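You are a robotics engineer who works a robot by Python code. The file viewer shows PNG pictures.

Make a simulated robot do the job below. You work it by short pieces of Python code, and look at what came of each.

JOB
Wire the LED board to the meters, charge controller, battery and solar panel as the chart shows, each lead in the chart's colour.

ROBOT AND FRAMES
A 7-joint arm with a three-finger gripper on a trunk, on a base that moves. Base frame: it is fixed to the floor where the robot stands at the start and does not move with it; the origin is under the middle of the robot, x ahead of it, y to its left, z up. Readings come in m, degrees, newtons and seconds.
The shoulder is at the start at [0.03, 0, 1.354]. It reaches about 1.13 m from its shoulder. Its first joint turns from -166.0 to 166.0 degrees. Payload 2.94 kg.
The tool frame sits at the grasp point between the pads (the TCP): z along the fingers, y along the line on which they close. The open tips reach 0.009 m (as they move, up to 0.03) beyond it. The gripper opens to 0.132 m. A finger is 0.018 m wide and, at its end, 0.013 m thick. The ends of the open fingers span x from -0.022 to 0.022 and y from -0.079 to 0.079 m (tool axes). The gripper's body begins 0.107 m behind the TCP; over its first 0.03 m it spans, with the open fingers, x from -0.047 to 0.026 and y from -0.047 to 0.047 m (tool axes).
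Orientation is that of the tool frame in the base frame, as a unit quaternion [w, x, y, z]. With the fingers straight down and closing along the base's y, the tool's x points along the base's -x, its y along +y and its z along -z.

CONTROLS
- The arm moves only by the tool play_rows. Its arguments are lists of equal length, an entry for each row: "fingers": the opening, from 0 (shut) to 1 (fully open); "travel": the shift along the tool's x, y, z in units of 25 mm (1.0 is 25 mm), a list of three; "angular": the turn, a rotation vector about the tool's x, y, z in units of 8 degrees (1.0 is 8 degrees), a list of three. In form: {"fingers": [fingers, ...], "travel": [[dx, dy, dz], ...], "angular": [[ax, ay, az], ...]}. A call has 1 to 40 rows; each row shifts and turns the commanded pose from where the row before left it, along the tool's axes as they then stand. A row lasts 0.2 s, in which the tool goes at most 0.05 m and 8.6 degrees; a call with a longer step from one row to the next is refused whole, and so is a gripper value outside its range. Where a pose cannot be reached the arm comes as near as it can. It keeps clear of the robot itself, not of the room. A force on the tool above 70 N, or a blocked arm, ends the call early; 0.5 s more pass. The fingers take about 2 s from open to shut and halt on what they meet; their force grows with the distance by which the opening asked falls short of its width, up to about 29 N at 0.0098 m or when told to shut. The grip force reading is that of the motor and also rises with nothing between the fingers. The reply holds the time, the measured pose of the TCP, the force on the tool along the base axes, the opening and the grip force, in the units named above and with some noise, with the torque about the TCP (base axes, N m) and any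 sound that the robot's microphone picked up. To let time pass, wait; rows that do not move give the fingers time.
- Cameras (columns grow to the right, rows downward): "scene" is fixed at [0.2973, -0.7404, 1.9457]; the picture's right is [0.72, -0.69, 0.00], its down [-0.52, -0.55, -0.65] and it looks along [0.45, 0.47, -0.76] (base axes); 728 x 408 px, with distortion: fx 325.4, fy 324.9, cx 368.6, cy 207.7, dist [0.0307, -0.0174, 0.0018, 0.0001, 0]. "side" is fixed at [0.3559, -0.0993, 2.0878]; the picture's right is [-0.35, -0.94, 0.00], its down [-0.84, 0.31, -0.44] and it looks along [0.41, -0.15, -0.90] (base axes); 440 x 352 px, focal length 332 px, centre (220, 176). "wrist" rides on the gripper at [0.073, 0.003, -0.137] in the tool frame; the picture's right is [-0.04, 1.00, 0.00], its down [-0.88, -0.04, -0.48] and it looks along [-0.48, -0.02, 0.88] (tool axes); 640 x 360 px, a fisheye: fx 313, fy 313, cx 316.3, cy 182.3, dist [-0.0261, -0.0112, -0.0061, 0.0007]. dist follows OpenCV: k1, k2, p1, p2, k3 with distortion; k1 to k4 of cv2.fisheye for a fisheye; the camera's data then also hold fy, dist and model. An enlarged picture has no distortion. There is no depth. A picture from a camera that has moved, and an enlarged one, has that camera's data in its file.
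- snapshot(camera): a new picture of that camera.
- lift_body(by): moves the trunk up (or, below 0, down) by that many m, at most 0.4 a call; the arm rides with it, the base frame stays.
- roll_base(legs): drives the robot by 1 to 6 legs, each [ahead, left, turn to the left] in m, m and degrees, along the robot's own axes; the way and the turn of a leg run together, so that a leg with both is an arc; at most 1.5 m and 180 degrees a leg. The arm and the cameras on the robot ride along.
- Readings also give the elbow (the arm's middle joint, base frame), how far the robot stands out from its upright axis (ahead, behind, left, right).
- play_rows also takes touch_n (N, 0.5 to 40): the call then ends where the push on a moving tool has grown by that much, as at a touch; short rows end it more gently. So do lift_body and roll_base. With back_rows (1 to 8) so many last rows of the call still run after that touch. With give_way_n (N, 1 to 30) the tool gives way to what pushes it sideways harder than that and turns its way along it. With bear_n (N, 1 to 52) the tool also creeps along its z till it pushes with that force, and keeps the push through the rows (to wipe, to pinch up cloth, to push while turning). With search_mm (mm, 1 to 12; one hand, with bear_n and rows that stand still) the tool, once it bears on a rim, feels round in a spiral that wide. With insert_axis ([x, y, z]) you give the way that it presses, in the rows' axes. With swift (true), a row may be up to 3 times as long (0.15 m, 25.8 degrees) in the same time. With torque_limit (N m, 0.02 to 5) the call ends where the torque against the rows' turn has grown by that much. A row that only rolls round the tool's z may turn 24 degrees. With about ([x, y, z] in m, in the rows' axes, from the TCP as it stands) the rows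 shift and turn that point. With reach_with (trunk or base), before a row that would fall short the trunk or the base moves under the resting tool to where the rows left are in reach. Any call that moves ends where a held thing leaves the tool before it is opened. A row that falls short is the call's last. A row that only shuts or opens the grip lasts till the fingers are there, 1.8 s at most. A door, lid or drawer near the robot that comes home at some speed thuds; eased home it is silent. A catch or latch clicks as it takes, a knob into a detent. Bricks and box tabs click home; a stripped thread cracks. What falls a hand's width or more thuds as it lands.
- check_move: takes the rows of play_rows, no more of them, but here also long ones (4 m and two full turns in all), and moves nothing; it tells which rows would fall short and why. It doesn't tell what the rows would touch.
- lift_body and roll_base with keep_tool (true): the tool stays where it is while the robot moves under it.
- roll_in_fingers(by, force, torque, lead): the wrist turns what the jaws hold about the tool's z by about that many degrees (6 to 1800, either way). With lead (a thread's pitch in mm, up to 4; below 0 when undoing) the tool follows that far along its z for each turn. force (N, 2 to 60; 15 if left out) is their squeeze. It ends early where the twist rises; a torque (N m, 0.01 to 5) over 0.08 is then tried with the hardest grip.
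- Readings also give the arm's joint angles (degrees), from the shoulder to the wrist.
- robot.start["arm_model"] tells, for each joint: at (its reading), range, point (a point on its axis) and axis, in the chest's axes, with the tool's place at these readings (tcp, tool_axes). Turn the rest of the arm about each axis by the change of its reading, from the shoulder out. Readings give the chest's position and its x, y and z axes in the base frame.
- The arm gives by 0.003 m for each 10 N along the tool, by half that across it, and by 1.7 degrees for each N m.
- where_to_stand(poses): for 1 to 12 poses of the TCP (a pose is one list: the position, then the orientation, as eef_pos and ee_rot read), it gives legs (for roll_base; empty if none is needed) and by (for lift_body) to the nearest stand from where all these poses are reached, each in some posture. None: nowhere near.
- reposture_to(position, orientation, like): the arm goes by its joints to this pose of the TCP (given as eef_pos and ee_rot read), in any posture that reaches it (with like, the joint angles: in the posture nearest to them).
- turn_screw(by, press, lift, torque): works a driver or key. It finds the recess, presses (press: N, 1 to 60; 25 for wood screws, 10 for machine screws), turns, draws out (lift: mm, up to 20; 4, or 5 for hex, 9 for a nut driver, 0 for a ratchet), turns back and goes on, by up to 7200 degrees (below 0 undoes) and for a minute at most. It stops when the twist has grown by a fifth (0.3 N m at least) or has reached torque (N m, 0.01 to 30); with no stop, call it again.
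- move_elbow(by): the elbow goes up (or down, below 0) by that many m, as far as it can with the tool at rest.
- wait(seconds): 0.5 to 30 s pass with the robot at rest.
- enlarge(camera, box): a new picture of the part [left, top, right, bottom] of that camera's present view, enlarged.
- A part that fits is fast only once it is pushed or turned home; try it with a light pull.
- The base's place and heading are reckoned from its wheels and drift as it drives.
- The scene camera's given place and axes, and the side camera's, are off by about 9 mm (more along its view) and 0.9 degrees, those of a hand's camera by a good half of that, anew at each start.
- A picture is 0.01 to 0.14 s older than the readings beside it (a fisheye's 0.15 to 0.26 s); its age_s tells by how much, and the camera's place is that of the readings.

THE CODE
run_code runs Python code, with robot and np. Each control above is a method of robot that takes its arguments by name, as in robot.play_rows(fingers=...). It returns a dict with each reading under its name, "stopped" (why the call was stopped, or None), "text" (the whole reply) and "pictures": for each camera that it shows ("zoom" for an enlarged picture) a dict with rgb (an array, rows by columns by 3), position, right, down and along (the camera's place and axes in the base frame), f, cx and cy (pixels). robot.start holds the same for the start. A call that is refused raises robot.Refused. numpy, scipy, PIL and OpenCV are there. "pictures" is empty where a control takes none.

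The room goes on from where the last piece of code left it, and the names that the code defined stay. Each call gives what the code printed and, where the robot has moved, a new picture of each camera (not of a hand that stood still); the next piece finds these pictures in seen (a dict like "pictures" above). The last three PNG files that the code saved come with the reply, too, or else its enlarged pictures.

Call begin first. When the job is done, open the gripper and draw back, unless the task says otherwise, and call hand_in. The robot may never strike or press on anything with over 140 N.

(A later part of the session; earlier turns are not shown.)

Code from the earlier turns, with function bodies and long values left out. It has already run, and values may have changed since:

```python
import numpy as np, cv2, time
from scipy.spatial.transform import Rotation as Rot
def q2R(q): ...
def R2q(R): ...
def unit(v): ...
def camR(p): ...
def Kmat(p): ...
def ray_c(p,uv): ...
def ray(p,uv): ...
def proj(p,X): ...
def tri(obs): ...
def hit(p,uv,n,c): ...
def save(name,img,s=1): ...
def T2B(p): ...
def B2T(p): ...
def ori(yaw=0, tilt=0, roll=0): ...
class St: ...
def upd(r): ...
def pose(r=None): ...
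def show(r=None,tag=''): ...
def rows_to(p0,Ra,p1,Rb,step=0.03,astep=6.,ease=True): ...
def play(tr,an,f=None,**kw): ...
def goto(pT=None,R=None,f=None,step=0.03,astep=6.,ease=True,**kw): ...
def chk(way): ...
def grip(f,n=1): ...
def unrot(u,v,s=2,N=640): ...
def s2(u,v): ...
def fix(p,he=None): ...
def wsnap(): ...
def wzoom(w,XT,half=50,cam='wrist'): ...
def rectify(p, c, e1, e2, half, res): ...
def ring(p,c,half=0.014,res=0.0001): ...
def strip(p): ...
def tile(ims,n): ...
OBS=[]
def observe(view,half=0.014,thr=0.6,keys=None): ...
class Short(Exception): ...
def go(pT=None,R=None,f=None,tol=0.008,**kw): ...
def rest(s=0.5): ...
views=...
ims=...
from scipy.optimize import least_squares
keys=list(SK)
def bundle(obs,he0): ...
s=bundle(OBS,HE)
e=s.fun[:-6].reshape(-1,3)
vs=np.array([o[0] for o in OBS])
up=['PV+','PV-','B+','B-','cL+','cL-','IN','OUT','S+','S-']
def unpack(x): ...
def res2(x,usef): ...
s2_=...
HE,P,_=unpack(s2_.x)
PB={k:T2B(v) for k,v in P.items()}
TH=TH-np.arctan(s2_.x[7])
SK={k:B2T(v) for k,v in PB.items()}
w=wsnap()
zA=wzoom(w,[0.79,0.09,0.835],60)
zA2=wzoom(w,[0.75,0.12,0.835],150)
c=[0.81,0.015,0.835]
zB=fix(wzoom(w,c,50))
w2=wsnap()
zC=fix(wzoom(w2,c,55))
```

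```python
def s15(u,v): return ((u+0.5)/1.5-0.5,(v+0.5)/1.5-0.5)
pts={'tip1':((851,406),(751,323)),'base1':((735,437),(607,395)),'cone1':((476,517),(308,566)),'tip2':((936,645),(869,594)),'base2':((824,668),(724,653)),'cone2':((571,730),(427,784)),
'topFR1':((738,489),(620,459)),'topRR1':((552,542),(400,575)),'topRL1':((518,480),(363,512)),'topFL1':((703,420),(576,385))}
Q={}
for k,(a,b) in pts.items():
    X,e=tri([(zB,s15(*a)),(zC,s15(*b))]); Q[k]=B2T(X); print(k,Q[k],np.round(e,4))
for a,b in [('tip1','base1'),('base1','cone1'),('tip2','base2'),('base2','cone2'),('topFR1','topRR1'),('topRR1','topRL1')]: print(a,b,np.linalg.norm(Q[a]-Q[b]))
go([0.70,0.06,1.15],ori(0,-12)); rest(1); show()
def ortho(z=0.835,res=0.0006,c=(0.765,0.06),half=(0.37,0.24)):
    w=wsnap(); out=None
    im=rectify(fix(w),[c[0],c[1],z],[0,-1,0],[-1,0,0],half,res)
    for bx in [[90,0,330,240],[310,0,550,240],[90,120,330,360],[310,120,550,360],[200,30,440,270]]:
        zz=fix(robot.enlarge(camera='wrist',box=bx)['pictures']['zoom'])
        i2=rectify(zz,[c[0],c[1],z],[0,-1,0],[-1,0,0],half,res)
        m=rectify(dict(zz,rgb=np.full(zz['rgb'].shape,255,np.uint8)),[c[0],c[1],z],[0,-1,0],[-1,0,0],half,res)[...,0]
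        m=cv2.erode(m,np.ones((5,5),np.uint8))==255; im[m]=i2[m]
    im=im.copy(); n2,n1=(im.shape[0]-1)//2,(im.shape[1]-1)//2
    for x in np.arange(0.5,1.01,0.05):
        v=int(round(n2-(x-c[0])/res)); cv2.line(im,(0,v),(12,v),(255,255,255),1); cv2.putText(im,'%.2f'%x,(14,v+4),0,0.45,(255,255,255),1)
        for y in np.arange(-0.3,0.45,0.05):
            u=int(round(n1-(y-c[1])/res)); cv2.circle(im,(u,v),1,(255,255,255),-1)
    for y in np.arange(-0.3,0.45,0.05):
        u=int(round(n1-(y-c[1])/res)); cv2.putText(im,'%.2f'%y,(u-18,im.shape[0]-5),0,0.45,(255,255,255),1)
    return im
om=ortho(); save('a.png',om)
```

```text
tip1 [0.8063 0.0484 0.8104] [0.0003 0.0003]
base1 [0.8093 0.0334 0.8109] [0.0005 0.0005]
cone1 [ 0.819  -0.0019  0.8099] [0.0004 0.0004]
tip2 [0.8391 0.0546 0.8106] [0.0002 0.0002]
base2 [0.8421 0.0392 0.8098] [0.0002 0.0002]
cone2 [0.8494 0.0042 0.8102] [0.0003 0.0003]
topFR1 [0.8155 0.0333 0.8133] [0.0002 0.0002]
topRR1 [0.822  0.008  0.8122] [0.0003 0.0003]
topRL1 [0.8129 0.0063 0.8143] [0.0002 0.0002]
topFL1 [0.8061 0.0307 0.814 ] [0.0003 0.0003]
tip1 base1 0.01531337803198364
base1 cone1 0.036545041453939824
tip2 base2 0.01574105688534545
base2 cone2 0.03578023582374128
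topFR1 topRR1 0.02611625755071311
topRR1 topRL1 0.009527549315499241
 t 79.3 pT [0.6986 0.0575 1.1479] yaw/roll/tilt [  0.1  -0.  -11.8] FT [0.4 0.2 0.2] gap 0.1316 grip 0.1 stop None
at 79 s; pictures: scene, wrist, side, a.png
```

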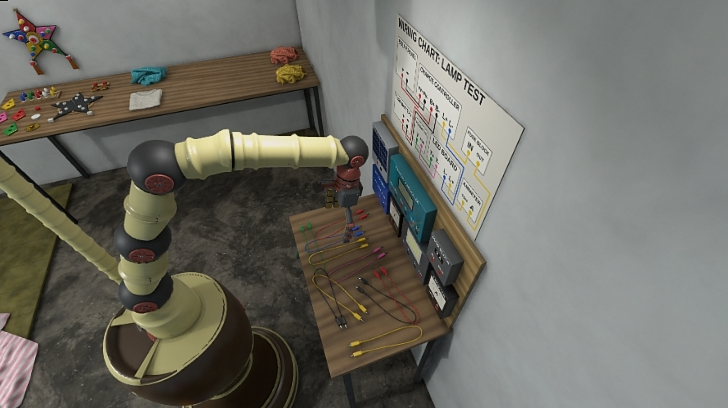

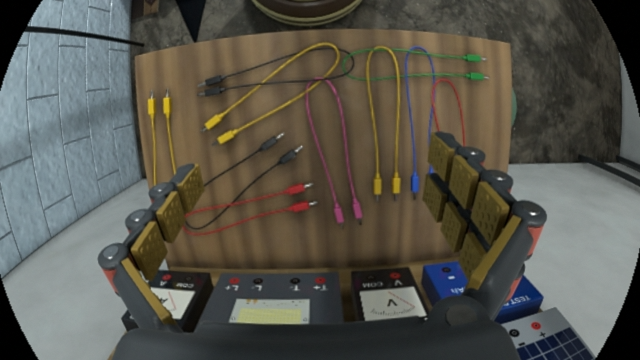

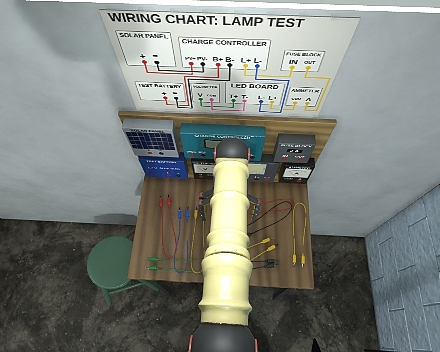

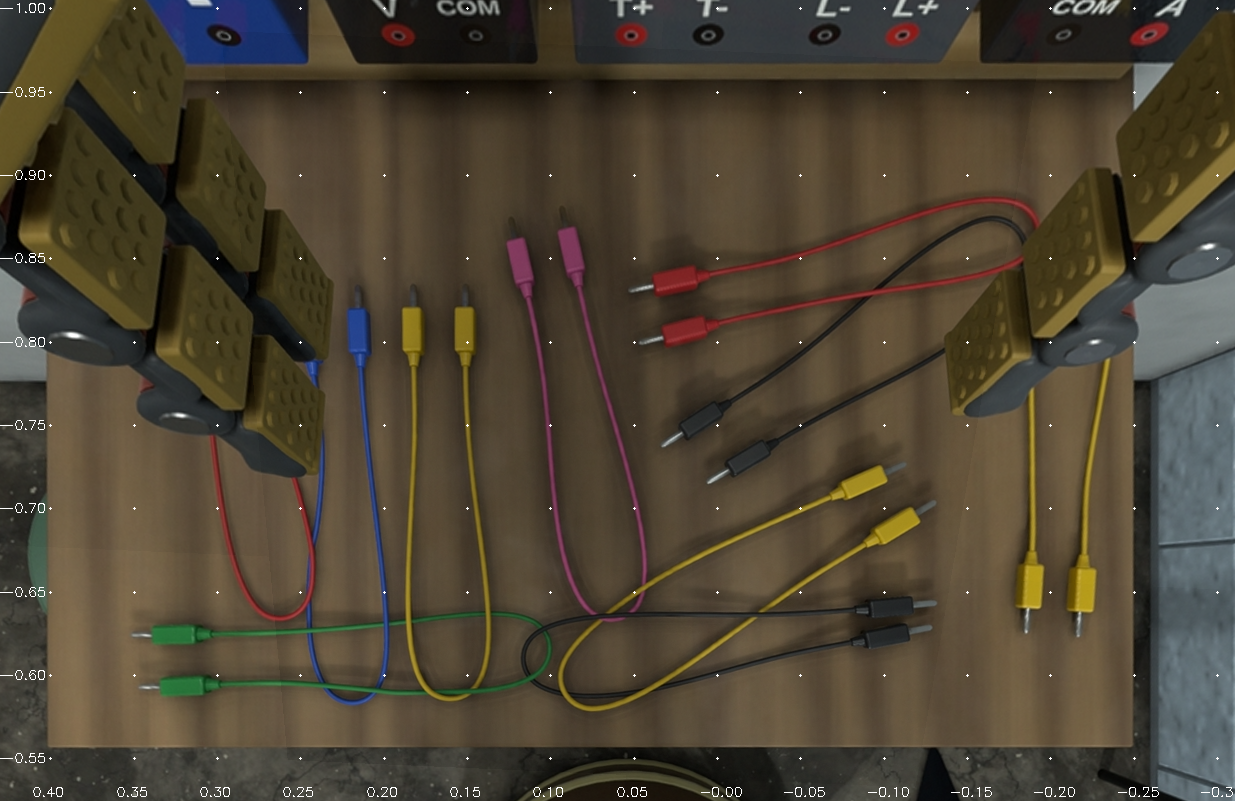

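```python
ZT=0.8045
om=ortho(0.807,c=(0.78,0.06),half=(0.39,0.25),res=0.00062); save('a.png',om)
grip(0.09); rest(); show()
om2=ortho(0.807,c=(0.78,0.06),half=(0.39,0.25),res=0.00062); save('b.png',om2)
zf=fix(robot.enlarge(camera='wrist',box=[265,105,375,215])['pictures']['zoom']); save('c.png',zf['rgb'],2)
def totool(p,r=None):
    p0,R=pose(r); q=dict(p); q['position']=R.T@(p['position']-p0)
    for k in ('right','down','along'): q[k]=R.T@p[k]
    return q
zft=totool(zf); print(strip(zft))
```

```text
t 81.8 pT [0.6985 0.0575 1.1479] yaw/roll/tilt [  0.1   0.1 -12.3] FT [ 0.4  0.3 -0.4] gap 0.0125 grip 0.1 stop None
{'position': array([ 0.081 ,  0.0034, -0.1489]), 'right': array([-0.0442,  0.999 , -0.0059]), 'down': array([-0.8752, -0.0415, -0.4821]), 'along': array([-0.4818, -0.0161,  0.8761]), 'f': 1759.8, 'cx': 297.8, 'cy': 451.5, 'age_s': 0.242}
at 82 s; pictures: scene, wrist, side, a.png, b.png, c.png
```

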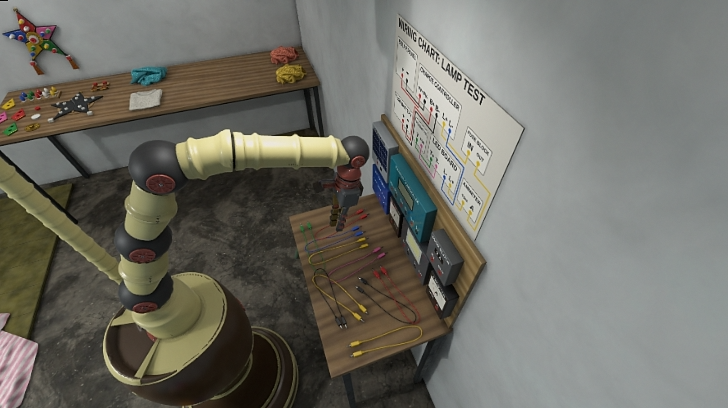

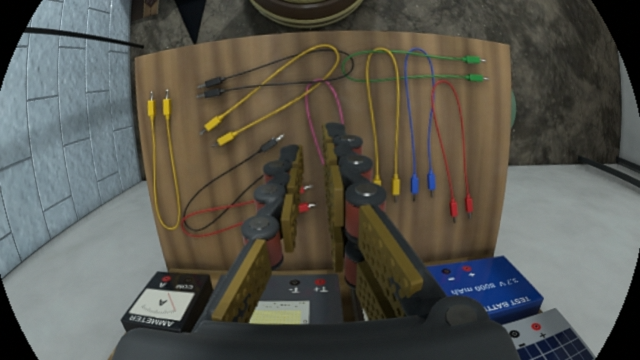

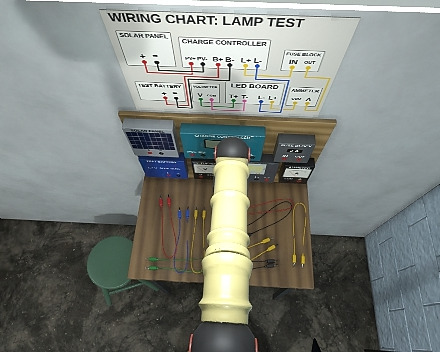

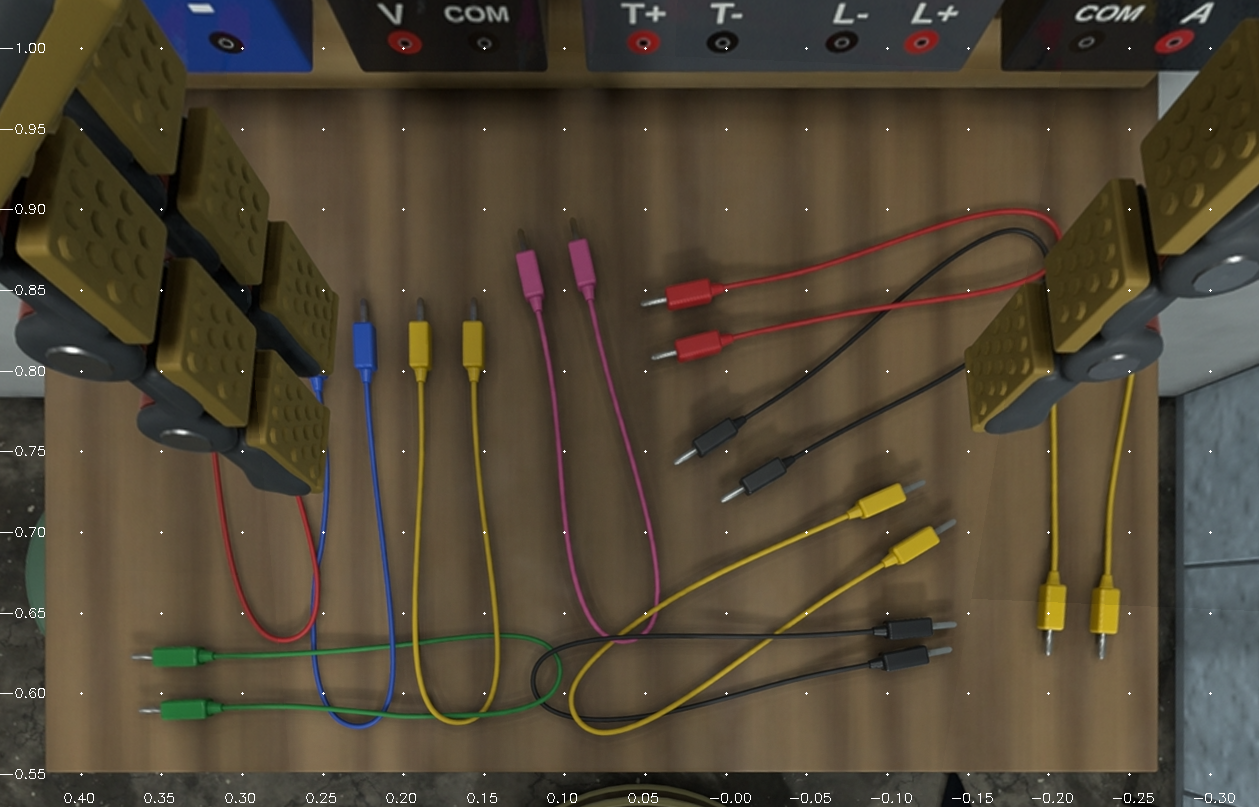

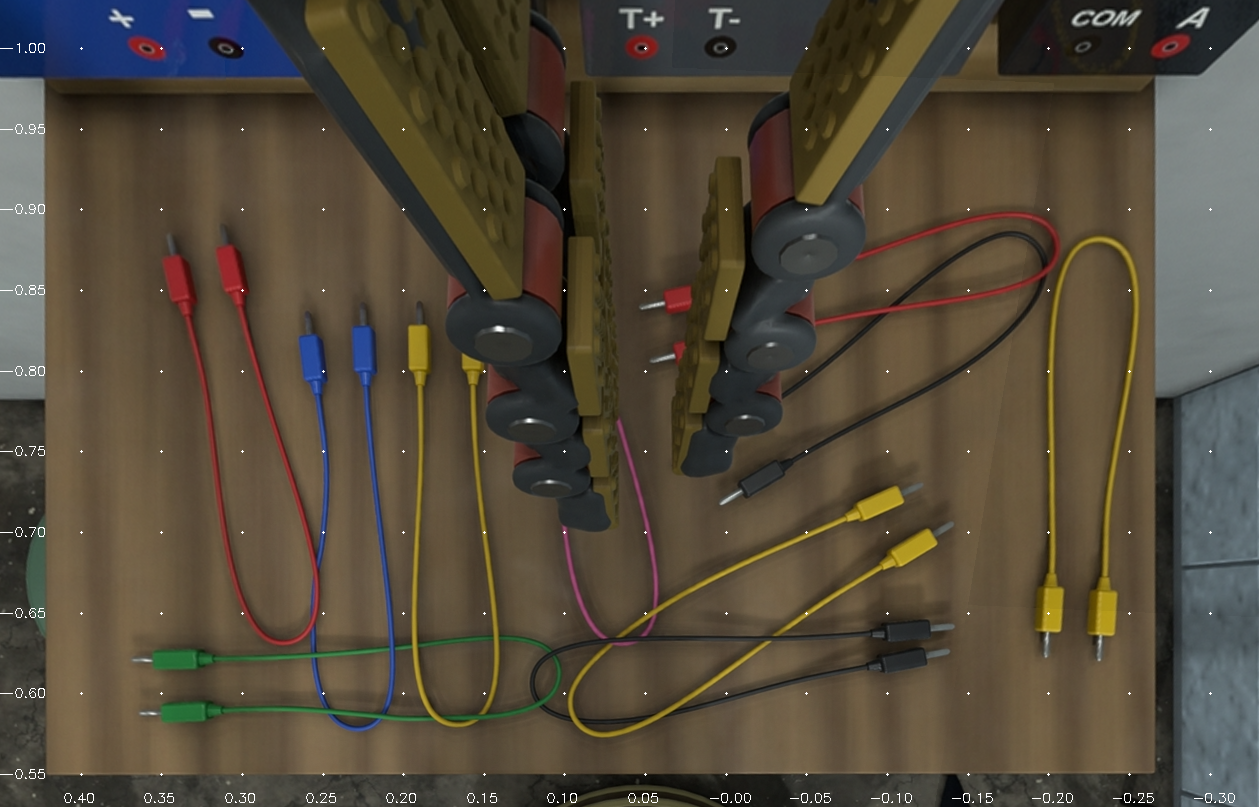

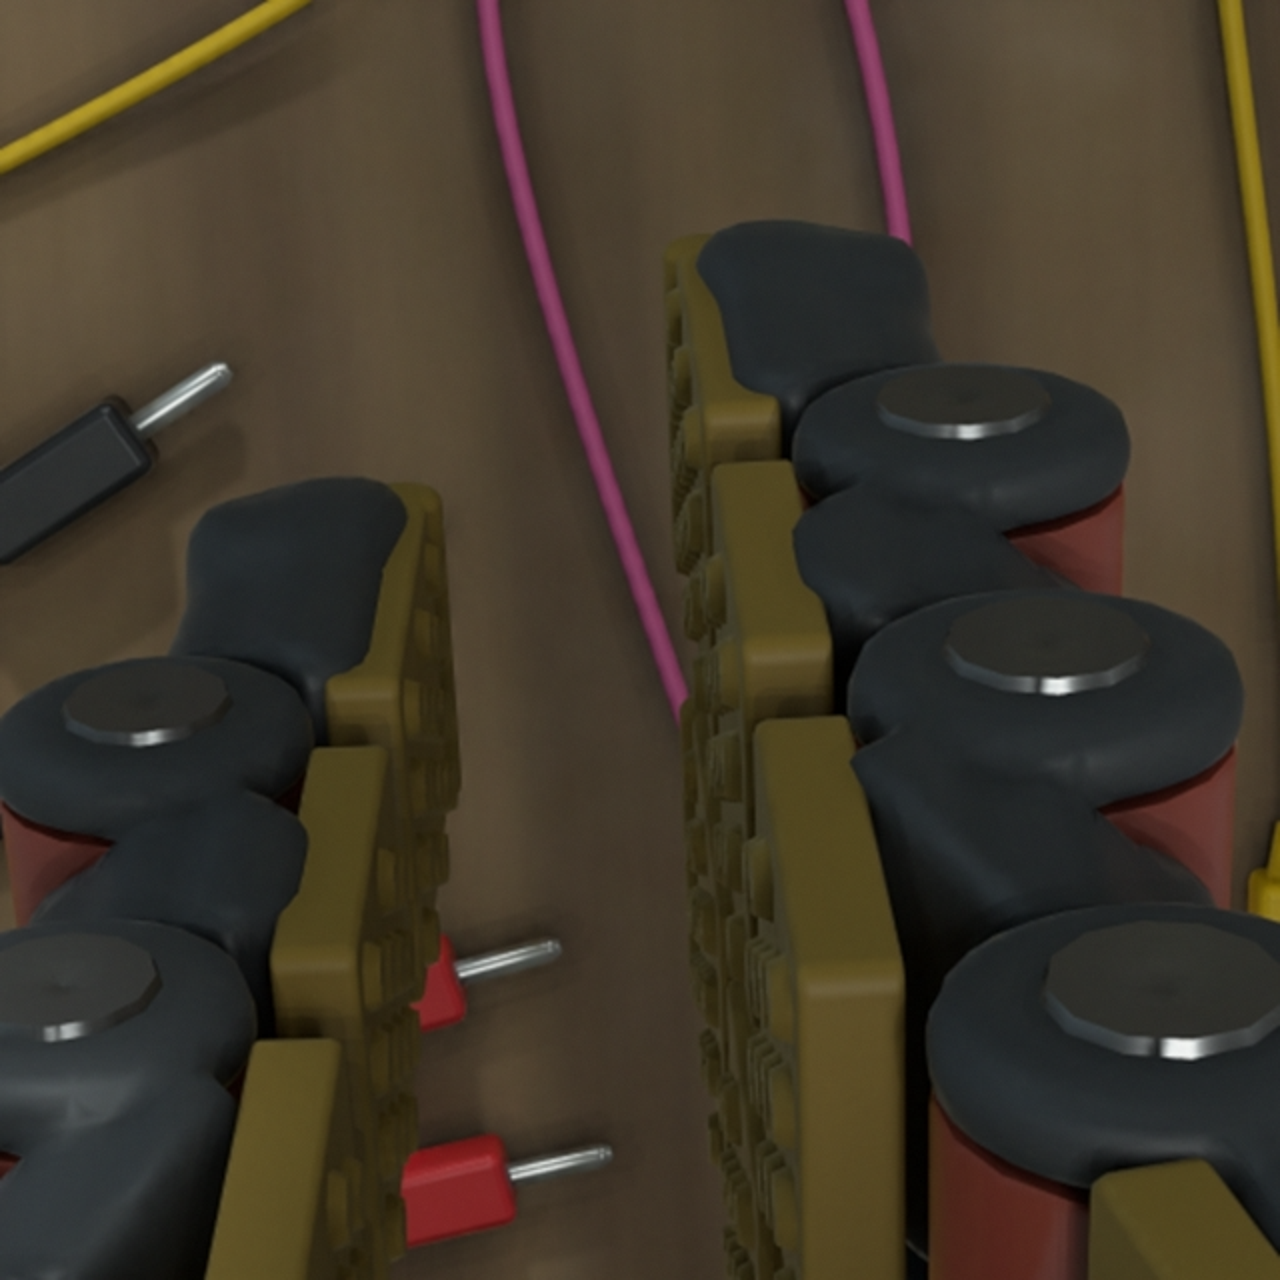

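```python
for nm,uv,x in [('near tip',(668,240),0.022),('near root',(705,415),0.022),('mid tip near',(440,490),0.009),('mid tip far',(460,800),-0.009),('mid root',(392,690),0.009)]:
    print(nm,hit(zft,s2(*uv),[1,0,0],x))
go([0.73,0.365,0.88],ori(0,0),f=0.16); rest(); show()
go([0.73,0.365,0.845],ori(0,0)); rest(); show()
for f in (0.16,0.09):
    grip(f)
    r=goto([0.73,0.365,0.815],None,step=0.0015,ease=False,touch_n=3); show(); print(r['text'].split('\n')[0:2])
    r=rest(); show()
    go([0.73,0.365,0.845],None)
go([0.73,0.365,0.90],None); show()
```

```text
near tip [0.022  0.0057 0.0305]
near root [0.022  0.0068 0.0048]
mid tip near [ 0.009  -0.0072  0.0292]
mid tip far [-0.009  -0.0072  0.0274]
mid root [ 0.009  -0.0086  0.004 ]
 t 86.7 pT [0.7317 0.3658 0.8813] yaw/roll/tilt [-0.2 -0.3  0.3] FT [-0.3 -0.1 -0.4] gap 0.0212 grip 0.2 stop None
 t 88.0 pT [0.7308 0.3655 0.8456] yaw/roll/tilt [-0.   0.3 -0.2] FT [ 0.8 -0.2 -0.6] gap 0.0212 grip 0.0 stop None
 t 91.3 pT [0.7315 0.3651 0.8294] yaw/roll/tilt [-0.   0.2 -0. ] FT [0.3 0.3 1. ] gap 0.0212 grip 0.0 stop stopped in row 13: the force on the tool changed by as much as was asked; the commanded pose now lies on the row's line, as far along as the tool got
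['t: 91.3', 'eef_pos: [0.8166, 0.0399, 0.8294]']
 t 91.9 pT [0.7314 0.365  0.8295] yaw/roll/tilt [-0.   0.2 -0. ] FT [-0.3  0.3  0.6] gap 0.0212 grip 0.1 stop None
 t 96.2 pT [0.7285 0.363  0.8264] yaw/roll/tilt [-0.   0.3 -0.2] FT [ 1.  -0.   0.3] gap 0.0111 grip 0.0 stop stopped in row 13: the force on the tool changed by as much as was asked; the commanded pose now lies on the row's line, as far along as the tool got
['t: 96.2', 'eef_pos: [0.813, 0.0392, 0.8264]']
 t 96.8 pT [0.7284 0.363  0.8265] yaw/roll/tilt [-0.   0.3 -0.2] FT [ 0.6 -0.2 -0.2] gap 0.0111 grip 0.1 stop None
 t 98.2 pT [0.7306 0.3652 0.9012] yaw/roll/tilt [-0.   0.2 -0. ] FT [-0.2 -0.4  0. ] gap 0.0111 grip 0.2 stop None
at 98 s; pictures: scene, wrist, side
```

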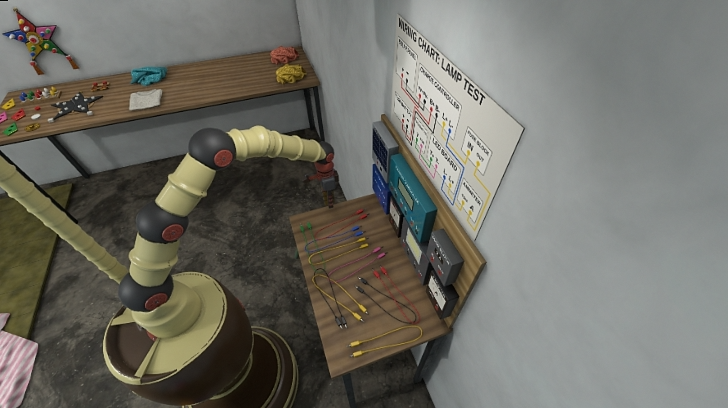

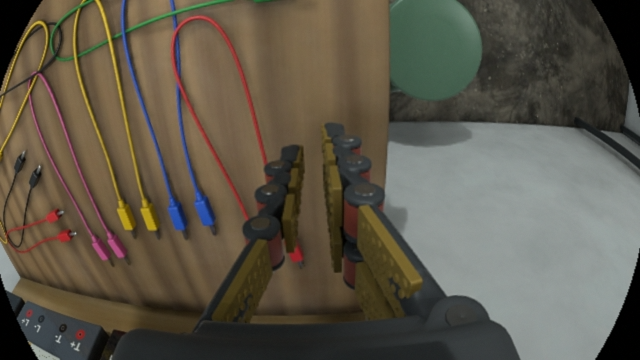

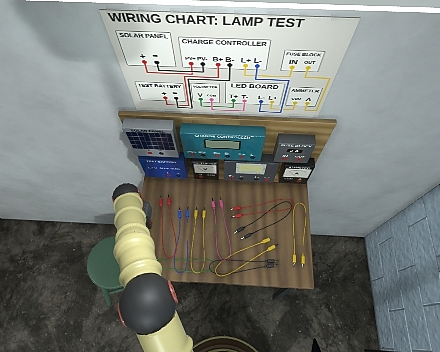

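```python
for f in (0.09,0.17):
    go([0.73,0.365,0.835],ori(0,0),f=f); rest(); show()
    for i in range(16):
        play([[0,0,0.04]],[[0,0,0]]); r=rest(1.0); show(); 
        if r['ft_force'][2]>6: break
    print(r['wrist_torque'])
    if f==0.09:
        w=wsnap(); zt=fix(robot.enlarge(camera='wrist',box=[265,105,375,215])['pictures']['zoom']); save('a.png',zt['rgb'],1.5)
        zs=robot.enlarge(camera='scene',box=[300,175,360,235])['pictures']['zoom']; save('b.png',zs['rgb'],1.5)
    go([0.73,0.365,0.84],None)
go([0.73,0.365,0.90],None); show()
```

```text
t 100.1 pT [0.73   0.3656 0.8338] yaw/roll/tilt [-0.  -0.2  0.2] FT [ 0.2  1.8 -1.3] gap 0.0111 grip 0.0 stop None
 t 101.5 pT [0.7289 0.366  0.8332] yaw/roll/tilt [-0.  -0.2  0.2] FT [ 1.1  0.8 -1. ] gap 0.0111 grip 0.1 stop None
 t 103.0 pT [0.73   0.3661 0.8312] yaw/roll/tilt [-0.  -0.2  0.2] FT [0.1 0.5 0.2] gap 0.0111 grip 0.0 stop None
 t 104.5 pT [0.7305 0.3665 0.8304] yaw/roll/tilt [-0.  -0.2  0.2] FT [ 0.7 -0.3  0.8] gap 0.0111 grip 0.1 stop None
 t 106.2 pT [0.73   0.3656 0.8292] yaw/roll/tilt [-0.  -0.2  0.2] FT [-0.7  0.4  0.4] gap 0.0111 grip 0.0 stop None
 t 107.6 pT [0.7294 0.3663 0.8297] yaw/roll/tilt [-0.  -0.2  0.2] FT [-0.3  0.2 -0.1] gap 0.0111 grip 0.0 stop None
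 t 109.0 pT [0.7297 0.3661 0.8292] yaw/roll/tilt [-0.3 -0.1  0.1] FT [0.6 1.3 1.2] gap 0.0116 grip 0.0 stop None
 t 110.2 pT [0.7296 0.3661 0.8292] yaw/roll/tilt [-0.3 -0.1  0.1] FT [0.8 1.2 1.1] gap 0.0116 grip 0.6 stop None
 t 111.5 pT [0.7297 0.3661 0.8292] yaw/roll/tilt [-0.3 -0.1  0.1] FT [-0.7  2.   6.5] gap 0.0113 grip 0.0 stop None
[0.09, 0.04, -0.02]
 t 113.4 pT [0.7295 0.3653 0.8347] yaw/roll/tilt [ 0.4 -0.3  0.1] FT [-0.1 -0.4  0.1] gap 0.0224 grip 0.1 stop None
 t 115.1 pT [0.7298 0.3643 0.8348] yaw/roll/tilt [ 0.4 -0.3  0.1] FT [ 1.1  0.4 -0.2] gap 0.0224 grip 0.1 stop None
 t 116.6 pT [0.73   0.3657 0.8329] yaw/roll/tilt [ 0.4 -0.3  0.1] FT [ 0.5 -0.3 -1.2] gap 0.0224 grip 0.1 stop None
 t 118.1 pT [0.7305 0.3659 0.8328] yaw/roll/tilt [ 0.4 -0.3  0.1] FT [ 0.   0.7 -0.4] gap 0.0224 grip 0.0 stop None
 t 119.4 pT [0.7305 0.3659 0.8328] yaw/roll/tilt [ 0.4 -0.3  0.1] FT [-0.2  0.5  0.8] gap 0.0224 grip 0.1 stop None
 t 120.9 pT [0.7304 0.3634 0.8293] yaw/roll/tilt [ 0.4 -0.3  0.1] FT [ 0.4  0.3 -0.9] gap 0.0224 grip 0.0 stop None
 t 122.4 pT [0.7307 0.3636 0.8285] yaw/roll/tilt [ 0.4 -0.3  0.1] FT [-0.2 -0.6  0.5] gap 0.0224 grip 0.1 stop None
 t 123.9 pT [0.7302 0.3643 0.8286] yaw/roll/tilt [ 0.3 -0.2  0.2] FT [ 0.9 -0.   2.3] gap 0.0224 grip 0.1 stop None
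 t 125.2 pT [0.7303 0.3644 0.8286] yaw/roll/tilt [ 0.3 -0.2  0. ] FT [-0.9 -0.5  4.6] gap 0.0218 grip 0.2 stop None
 t 126.5 pT [0.7303 0.3645 0.8285] yaw/roll/tilt [ 0.4 -0.2  0. ] FT [-2.8 -1.4  8.1] gap 0.0218 grip 0.1 stop None
[0.1, -0.01, 0.01]
 t 128.8 pT [0.7298 0.3656 0.8993] yaw/roll/tilt [ 0.5 -0.  -0.2] FT [-0.2 -1.1 -0.3] gap 0.0225 grip 0.2 stop None
at 129 s; pictures: scene, wrist, side, a.png, b.png
```

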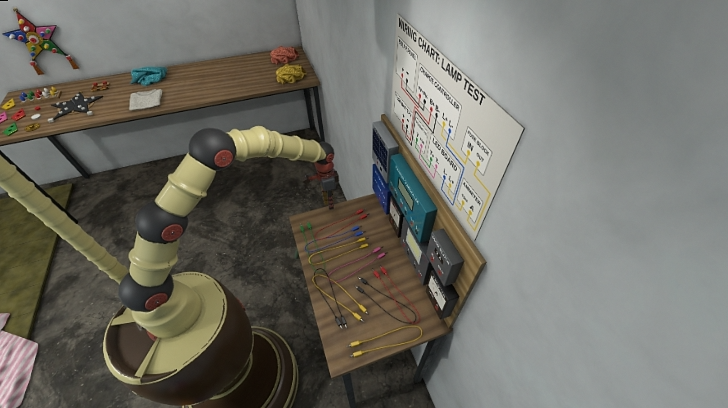

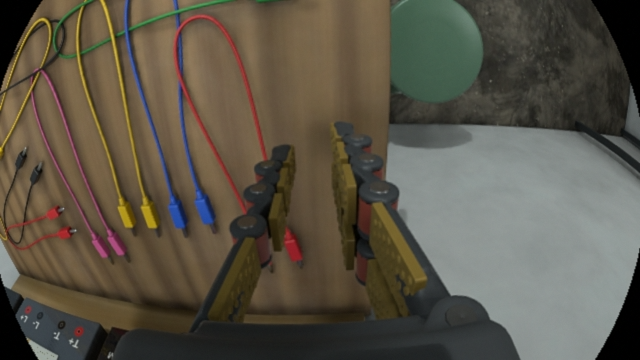

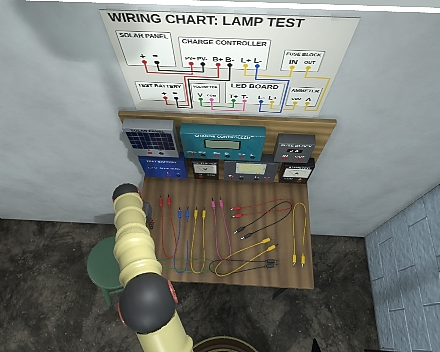

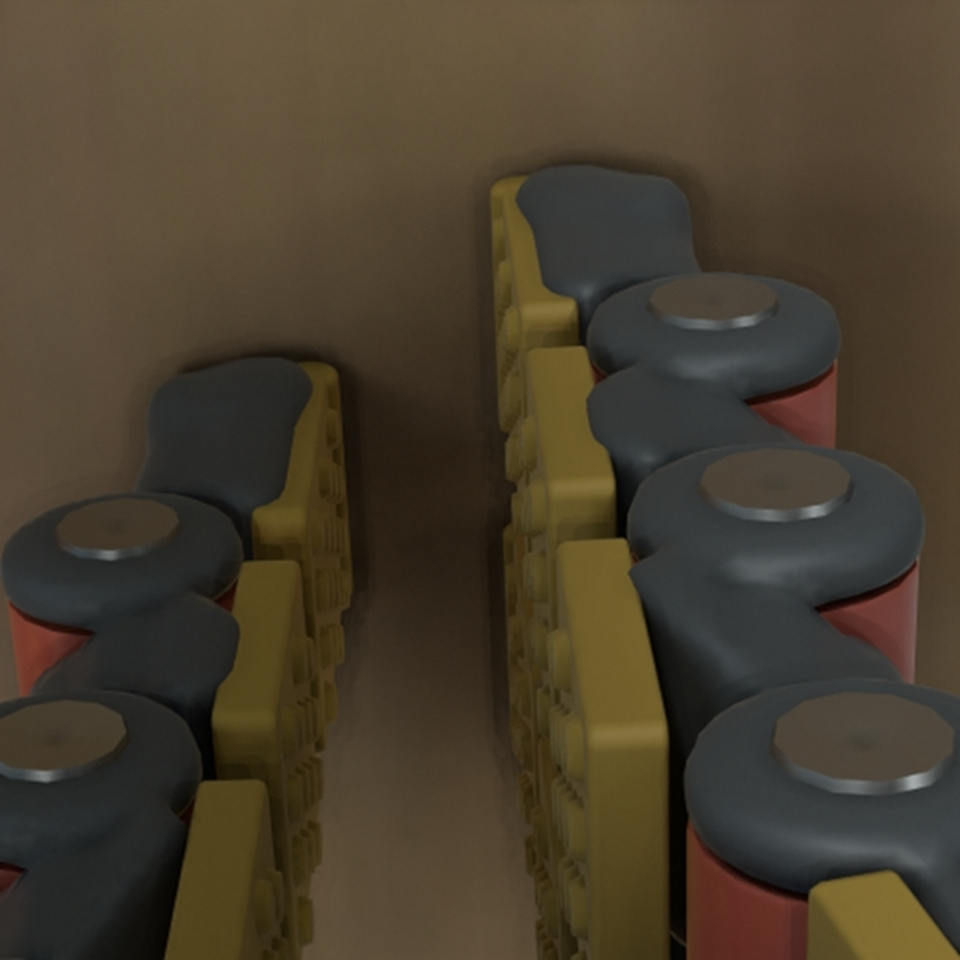

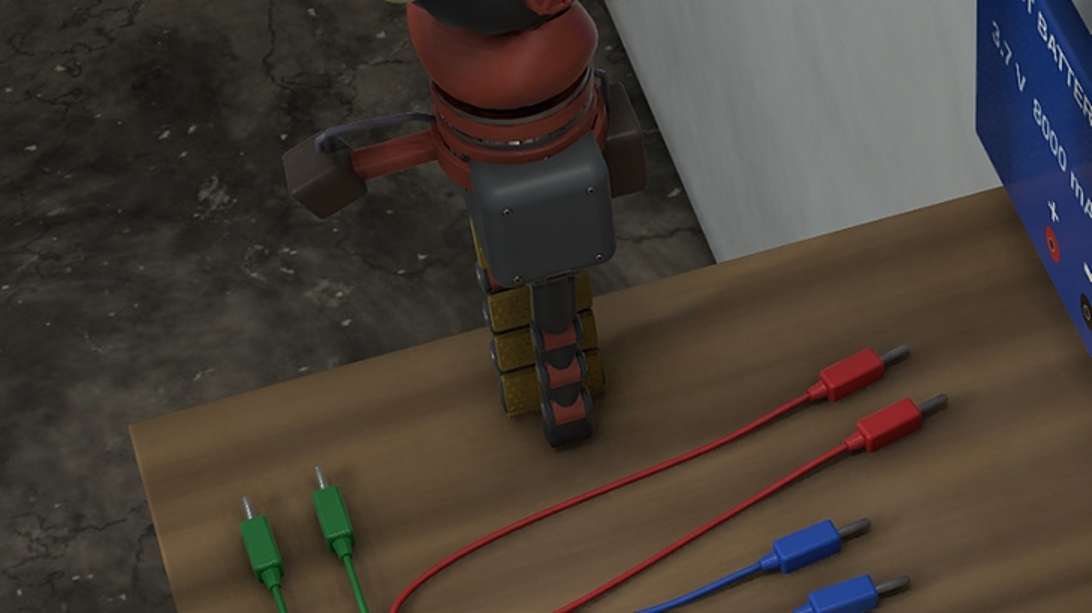

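```python
def unfix(q,he):
    p=dict(q); R=camR(q)@Rot.from_rotvec(he[:3]).as_matrix().T
    p['right'],p['down'],p['along']=R.T; p['position']=q['position']-R@he[3:6]; return p
HE1=HE.copy()
zB0,zC0,zft0=[strip(unfix(a,HE1)) for a in (zB,zC,zft)]
def res3(x,wt):
    he,P,fs=unpack(x); out=[]
    def fx(p):
        q=fix(p,he); q['f']=q['f']*(1+fs); return q
    for v,k,p,uv in OBS:
        q=fx(p); d=ray(q,uv); out.append(np.cross(T2B(P[k])-q['position'],d)*1000)
    zs=np.mean([tri([(fx(zB0),s15(*pts[k][0])),(fx(zC0),s15(*pts[k][1]))])[0][2] for k in ['tip1','base1','cone1','tip2','base2','cone2']])
    t1=hit(fx(zft0),s2(668,240),[0,0,1],0.0293); t2=hit(fx(zft0),s2(440,490),[0,0,1],0.0293); t3=hit(fx(zft0),s2(460,800),[0,0,1],0.0293)
    ex=np.array([zs-0.006-(0.8292-0.0295),t1[0]-0.022,t2[0]-0.009,t3[0]+0.009,(t1[1]+t2[1])/2])*1000
    res3.ex=ex
    return np.r_[np.concatenate(out),he[:3]/0.01*0.3,he[3:]/0.007*0.3,fs/0.003,ex*wt]
for wt in (0,3,10):
    s3=least_squares(res3,np.r_[HE1,0.9367,0,0.9,1.075,0,0,[SK[k][1] for k in keys]],x_scale=0.01,args=(wt,)); res3(s3.x,wt)
    print(wt,np.degrees(s3.x[:3]),s3.x[3:6]*1000,s3.x[6:12],np.sqrt((s3.fun[:3*len(OBS)]**2).sum()/len(OBS)),res3.ex)
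```

```text
0 [-0.3335  0.3129  0.2129] [  0.3883   0.6647 -12.8466] [ 0.9367  0.      0.9009  1.0758 -0.0013 -0.001 ] 0.6715447036963894 [ 4.4695  0.4067 -0.0318 -0.9261 -0.7391]
3 [-0.3107  0.3077  0.221 ] [  0.869    0.3442 -10.3454] [ 0.9372  0.0002  0.8999  1.0747 -0.0012 -0.0036] 0.7440854605755206 [ 0.2952  0.4179  0.1335 -0.5497 -0.2564]
10 [-0.2717  0.2306  0.2385] [ 1.3377  0.3985 -9.0423] [ 0.9369  0.0017  0.8998  1.0746 -0.0021 -0.0074] 0.761339383049178 [-0.0025  0.3664  0.1387 -0.4781 -0.027 ]
at 129 s; pictures: none, as the robot has not moved
```

```python
s3=least_squares(res3,np.r_[HE1,0.9367,0,0.9,1.075,0,0,[SK[k][1] for k in keys]],x_scale=0.01,args=(3,))
HE,SK,FS=unpack(s3.x); ZT=0.7997
lib4 = r'''
from scipy.optimize import minimize
def fix(p,he=None):
    he=HE if he is None else he
    q=dict(p); R=camR(p)
    U,_,Vt=np.linalg.svd(R); R=U@Vt
    q['position']=np.array(p['position'])+R@he[3:6]
    R=R@Rot.from_rotvec(he[:3]).as_matrix(); q['right'],q['down'],q['along']=R.T
    q['f']=p['f']*(1+FS)
    if 'fy' in p: q['fy']=p['fy']*(1+FS)
    return q
def pp(p,Xb):
    cc=(np.atleast_2d(Xb)-p['position'])@camR(p)
    return np.c_[p['f']*cc[:,0]/cc[:,2]+p['cx'],p.get('fy',p['f'])*cc[:,1]/cc[:,2]+p['cy']]
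def plug_model(L=0.028,W=0.012,H=0.012,r=0.0013):
    sp=np.array([[a,b,c] for a in(-1,0,1) for b in(-1,0,1) for c in(-1,0,1) if (a,b,c)!=(0,0,0)],float); sp/=np.linalg.norm(sp,axis=1)[:,None]
    body=np.array([np.array([sx*(L/2-r),sy*(W/2-r),sz*(H/2-r)])+r*s for sx in(-1,1) for sy in(-1,1) for sz in(-1,1) for s in sp if s[0]*sx>=0 and s[1]*sy>=0 and s[2]*sz>=0])
    t=np.linspace(0,2*np.pi,16,endpoint=False)
    cir=lambda x,r: np.c_[np.full(16,x),r*np.cos(t),r*np.sin(t)]
    cone=np.r_[cir(-L/2,0.0041),cir(-L/2-0.008,0.0025)]
    pin=np.r_[cir(L/2,0.002),cir(L/2+0.0145,0.002),cir(L/2+0.016,0.001)]
    return body,cone,pin
PM=plug_model()
def Rpl(yaw,pitch=0,roll=0): return Rot.from_euler('ZYX',[yaw,-pitch,roll],degrees=True).as_matrix()
def hulls(p,c,R,pm=None):
    return [cv2.convexHull(pp(p,T2B(m@R.T+c)).astype(np.float32)).reshape(-1,2) for m in (pm or PM)]
def overlay(p,c,R,im=None,col=(0,255,255)):
    im=(p['rgb'] if im is None else im).copy()
    for h in hulls(p,c,R): cv2.polylines(im,[np.round(h*16).astype(np.int32)],True,col,1,cv2.LINE_AA,4)
    return im
CH={'red':(0.68,0.15,0.17),'pink':(0.47,0.2,0.33),'yellow':(0.52,0.41,0.07),'blue':(0.12,0.24,0.64),'green':(0.15,0.6,0.25),'black':(0.31,0.34,0.35)}
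def cmask(rgb,col):
    f=cv2.GaussianBlur(rgb.astype(np.float32),(0,0),0.8)+2; ch=f/f.sum(2,keepdims=True)
    bg=np.array([0.42,0.34,0.24]); d=np.array(CH[col])-bg; n=np.linalg.norm(d)
    t=((ch-bg)@d)/n**2; off=np.linalg.norm((ch-bg)-t[...,None]*d,axis=2)
    m=np.clip((t-0.3)/0.4,0,1)*np.clip((0.11-off)/0.04,0,1)
    if col=='black': m*=np.clip((100-f.mean(2))/20,0,1)
    return m.astype(np.float32)
def sil(p,c,R,shape,s,pm=None):
    im=np.zeros(shape,np.uint8)
    for h in hulls(p,c,R,pm)[:2]: cv2.fillConvexPoly(im,np.round(((h+0.5)*s-0.5)*16).astype(np.int32),255,cv2.LINE_AA,4)
    return im.astype(np.float32)/255
def fitplug(p,col,c0,yaw0,rng=0.006,yr=12):
    m=cmask(p['rgb'],col); z=ZT+0.006
    def cost(x,M,s):
        S=sil(p,np.array([x[0]/1000,x[1]/1000,z]),Rpl(x[2]),M.shape,s); return float((S*(1-2*M)).sum())/s/s
    Ms=cv2.resize(m,None,fx=0.25,fy=0.25,interpolation=cv2.INTER_AREA)
    g=np.arange(-rng,rng+1e-9,0.002)*1000
    best=min(([c0[0]*1000+a,c0[1]*1000+b,yaw0+y] for a in g for b in g for y in np.arange(-yr,yr+1,6)),key=lambda x:cost(x,Ms,0.25))
    x=np.array(best,float)
    for st_ in (2,0.6):
        x=minimize(cost,x,args=(m,1),method='Nelder-Mead',options=dict(initial_simplex=np.r_[[x],x+np.diag([st_,st_,2*st_])],xatol=0.03,fatol=2)).x
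    c=np.array([x[0]/1000,x[1]/1000,z]); S=sil(p,c,Rpl(x[2]),m.shape,1)
    return c,float(x[2]),float((S*m).sum()/S.sum())
AL=12.
def grasp_pose(c,yaw,delta=0.0005,h0=0.0007,al=None):
    al=AL if al is None else al; a=np.radians(al)
    fwd=0.022*np.cos(a)+0.0295*np.sin(a)+delta-0.014
    p=np.array([c[0]-fwd*np.cos(np.radians(yaw)),c[1]-fwd*np.sin(np.radians(yaw)),ZT+h0+0.022*abs(np.sin(a))+0.0295*np.cos(a)])
    return p,ori(yaw,al)
def look(col,c,yaw,half=50,**kw):
    w=wsnap(); z=fix(wzoom(w,[c[0],c[1],ZT+0.006],half))
    c,yaw,q=fitplug(z,col,c,yaw,**kw); print('plug',col,c,round(yaw,1),'fill',round(q,3))
    return c,yaw,z
'''
open('lib4.py','w').write(lib4); exec(lib4)
c=np.array([0.862,0.123,ZT+0.006]); yaw=10
p,R=grasp_pose(c,yaw); print(p)
go(p+[-0.02,0,0.08],R,f=0.45); go(p+[0,0,0.045],R); rest(); show()
c,yaw,z=look('pink',c,yaw); save('a.png',overlay(z,c,Rpl(yaw)),1.5); save('b.png',cmask(z['rgb'],'pink')*255)
```

```text
[0.8481 0.1205 0.8338]
 t 133.6 pT [0.849  0.1199 0.8783] yaw/roll/tilt [ 9.9 -0.  12. ] FT [-0.5  0.2  0. ] gap 0.0591 grip 0.0 stop None
plug pink [0.8582 0.124  0.8057] 12.4 fill 0.975
at 134 s; pictures: scene, wrist, side, a.png, b.png
```

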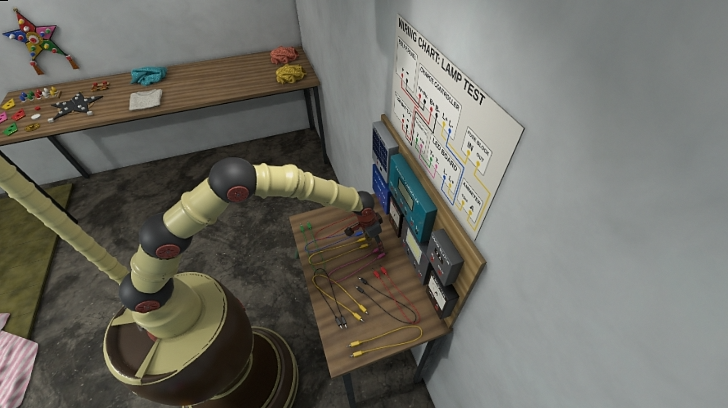

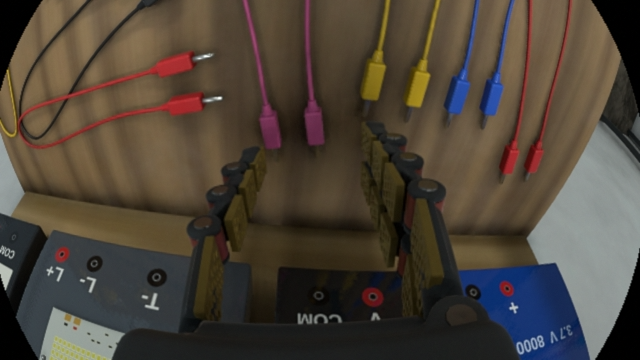

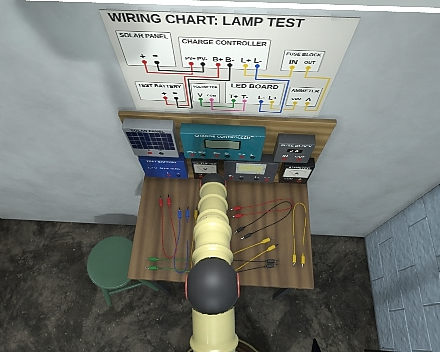

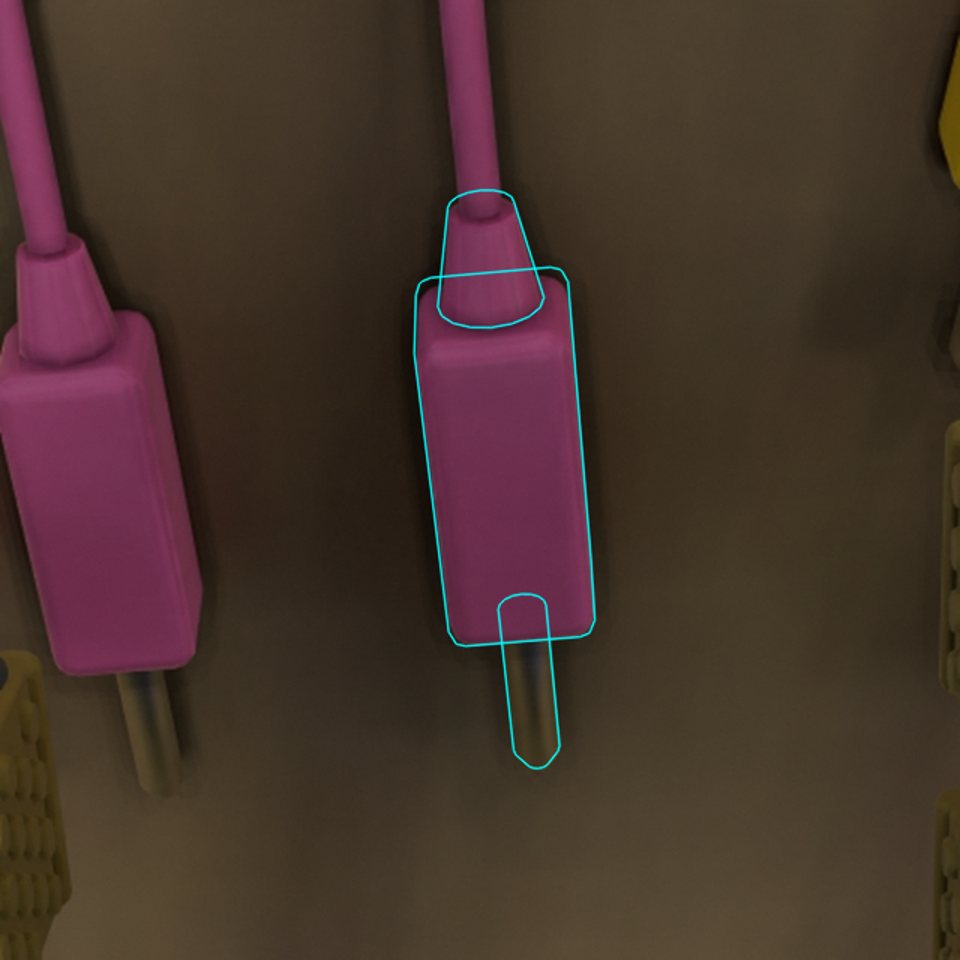

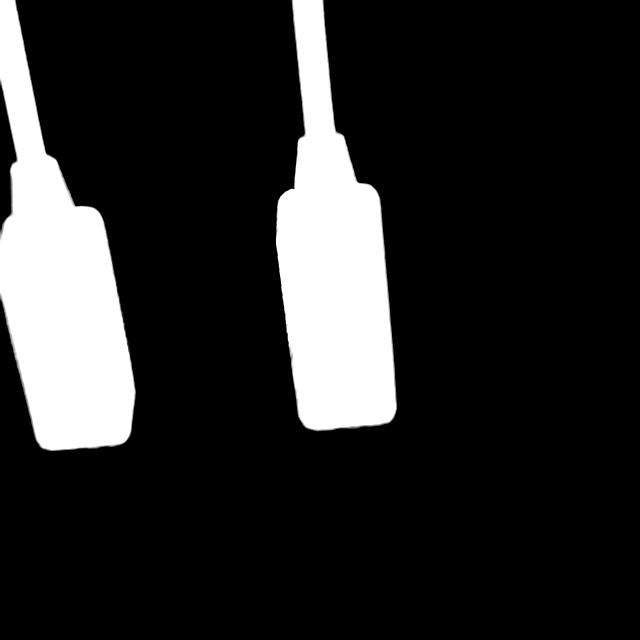

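```python
zB1=fix(unfix(zB,HE1)); zC1=fix(unfix(zC,HE1))
def cmask2(rgb,col):
    # linear in the colour itself: no swelling of bright things on the dark table
    m=cmask(rgb,col); return cv2.erode(m,np.ones((3,3),np.uint8))
data=[(z,'pink',c,yaw),(zB1,'red',*fitplug(zB1,'red',[0.815,0.02],104)[:2]),(zC1,'red',*fitplug(zC1,'red',[0.815,0.02],104)[:2])]
print([(d[2],d[3]) for d in data])
Ms=[cmask2(d[0]['rgb'],d[1]) for d in data]
def cost(x):
    pm=plug_model(x[0]/1000,x[1]/1000,x[2]/1000,x[3]/1000); s=0
    for i,(d,M) in enumerate(zip(data,Ms)):
        S=sil(d[0],np.array([x[4+3*i]/1000,x[5+3*i]/1000,ZT+x[2]/2000]),Rpl(x[6+3*i]),M.shape,1,pm); s+=(S*(1-2*M)).sum()
    return float(s)
x=np.r_[27.5,11.5,11.5,1.5,np.concatenate([[d[2][0]*1000,d[2][1]*1000,d[3]] for d in data])]
for it in range(3):
    x=minimize(cost,x,method='Nelder-Mead',options=dict(initial_simplex=np.r_[[x],x+0.5*np.eye(len(x))],maxfev=900)).x; print(x,cost(x))
PM=plug_model(*(x[:4]/1000))
save('a.png',tile([overlay(d[0],np.array([x[4+3*i]/1000,x[5+3*i]/1000,ZT+x[2]/2000]),Rpl(x[6+3*i])) for i,d in enumerate(data)],3))
```

```text
[(array([0.8582, 0.124 , 0.8057]), 12.37226316802234), (array([0.815 , 0.0188, 0.8057]), 105.08702638647999), (array([0.8146, 0.0186, 0.8057]), 104.33812636875888)]
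[ 27.2968  11.6285  11.6322   1.8085 858.6226 124.0557  12.4533 814.9675  19.1045 104.2787 814.5803  18.9649 104.3004] -50358.015625
[ 27.399   11.6613  11.5867   1.9326 858.6222 124.0788  12.4636 815.0082  19.1232 104.6094 814.5985  18.8826 104.4129] -50384.99609375
[ 27.5666  11.681   11.5964   1.9657 858.6576 124.078   12.4895 814.9799  19.1223 104.6924 814.6019  18.8788 104.4911] -50399.9140625
at 134 s; pictures: a.png
```

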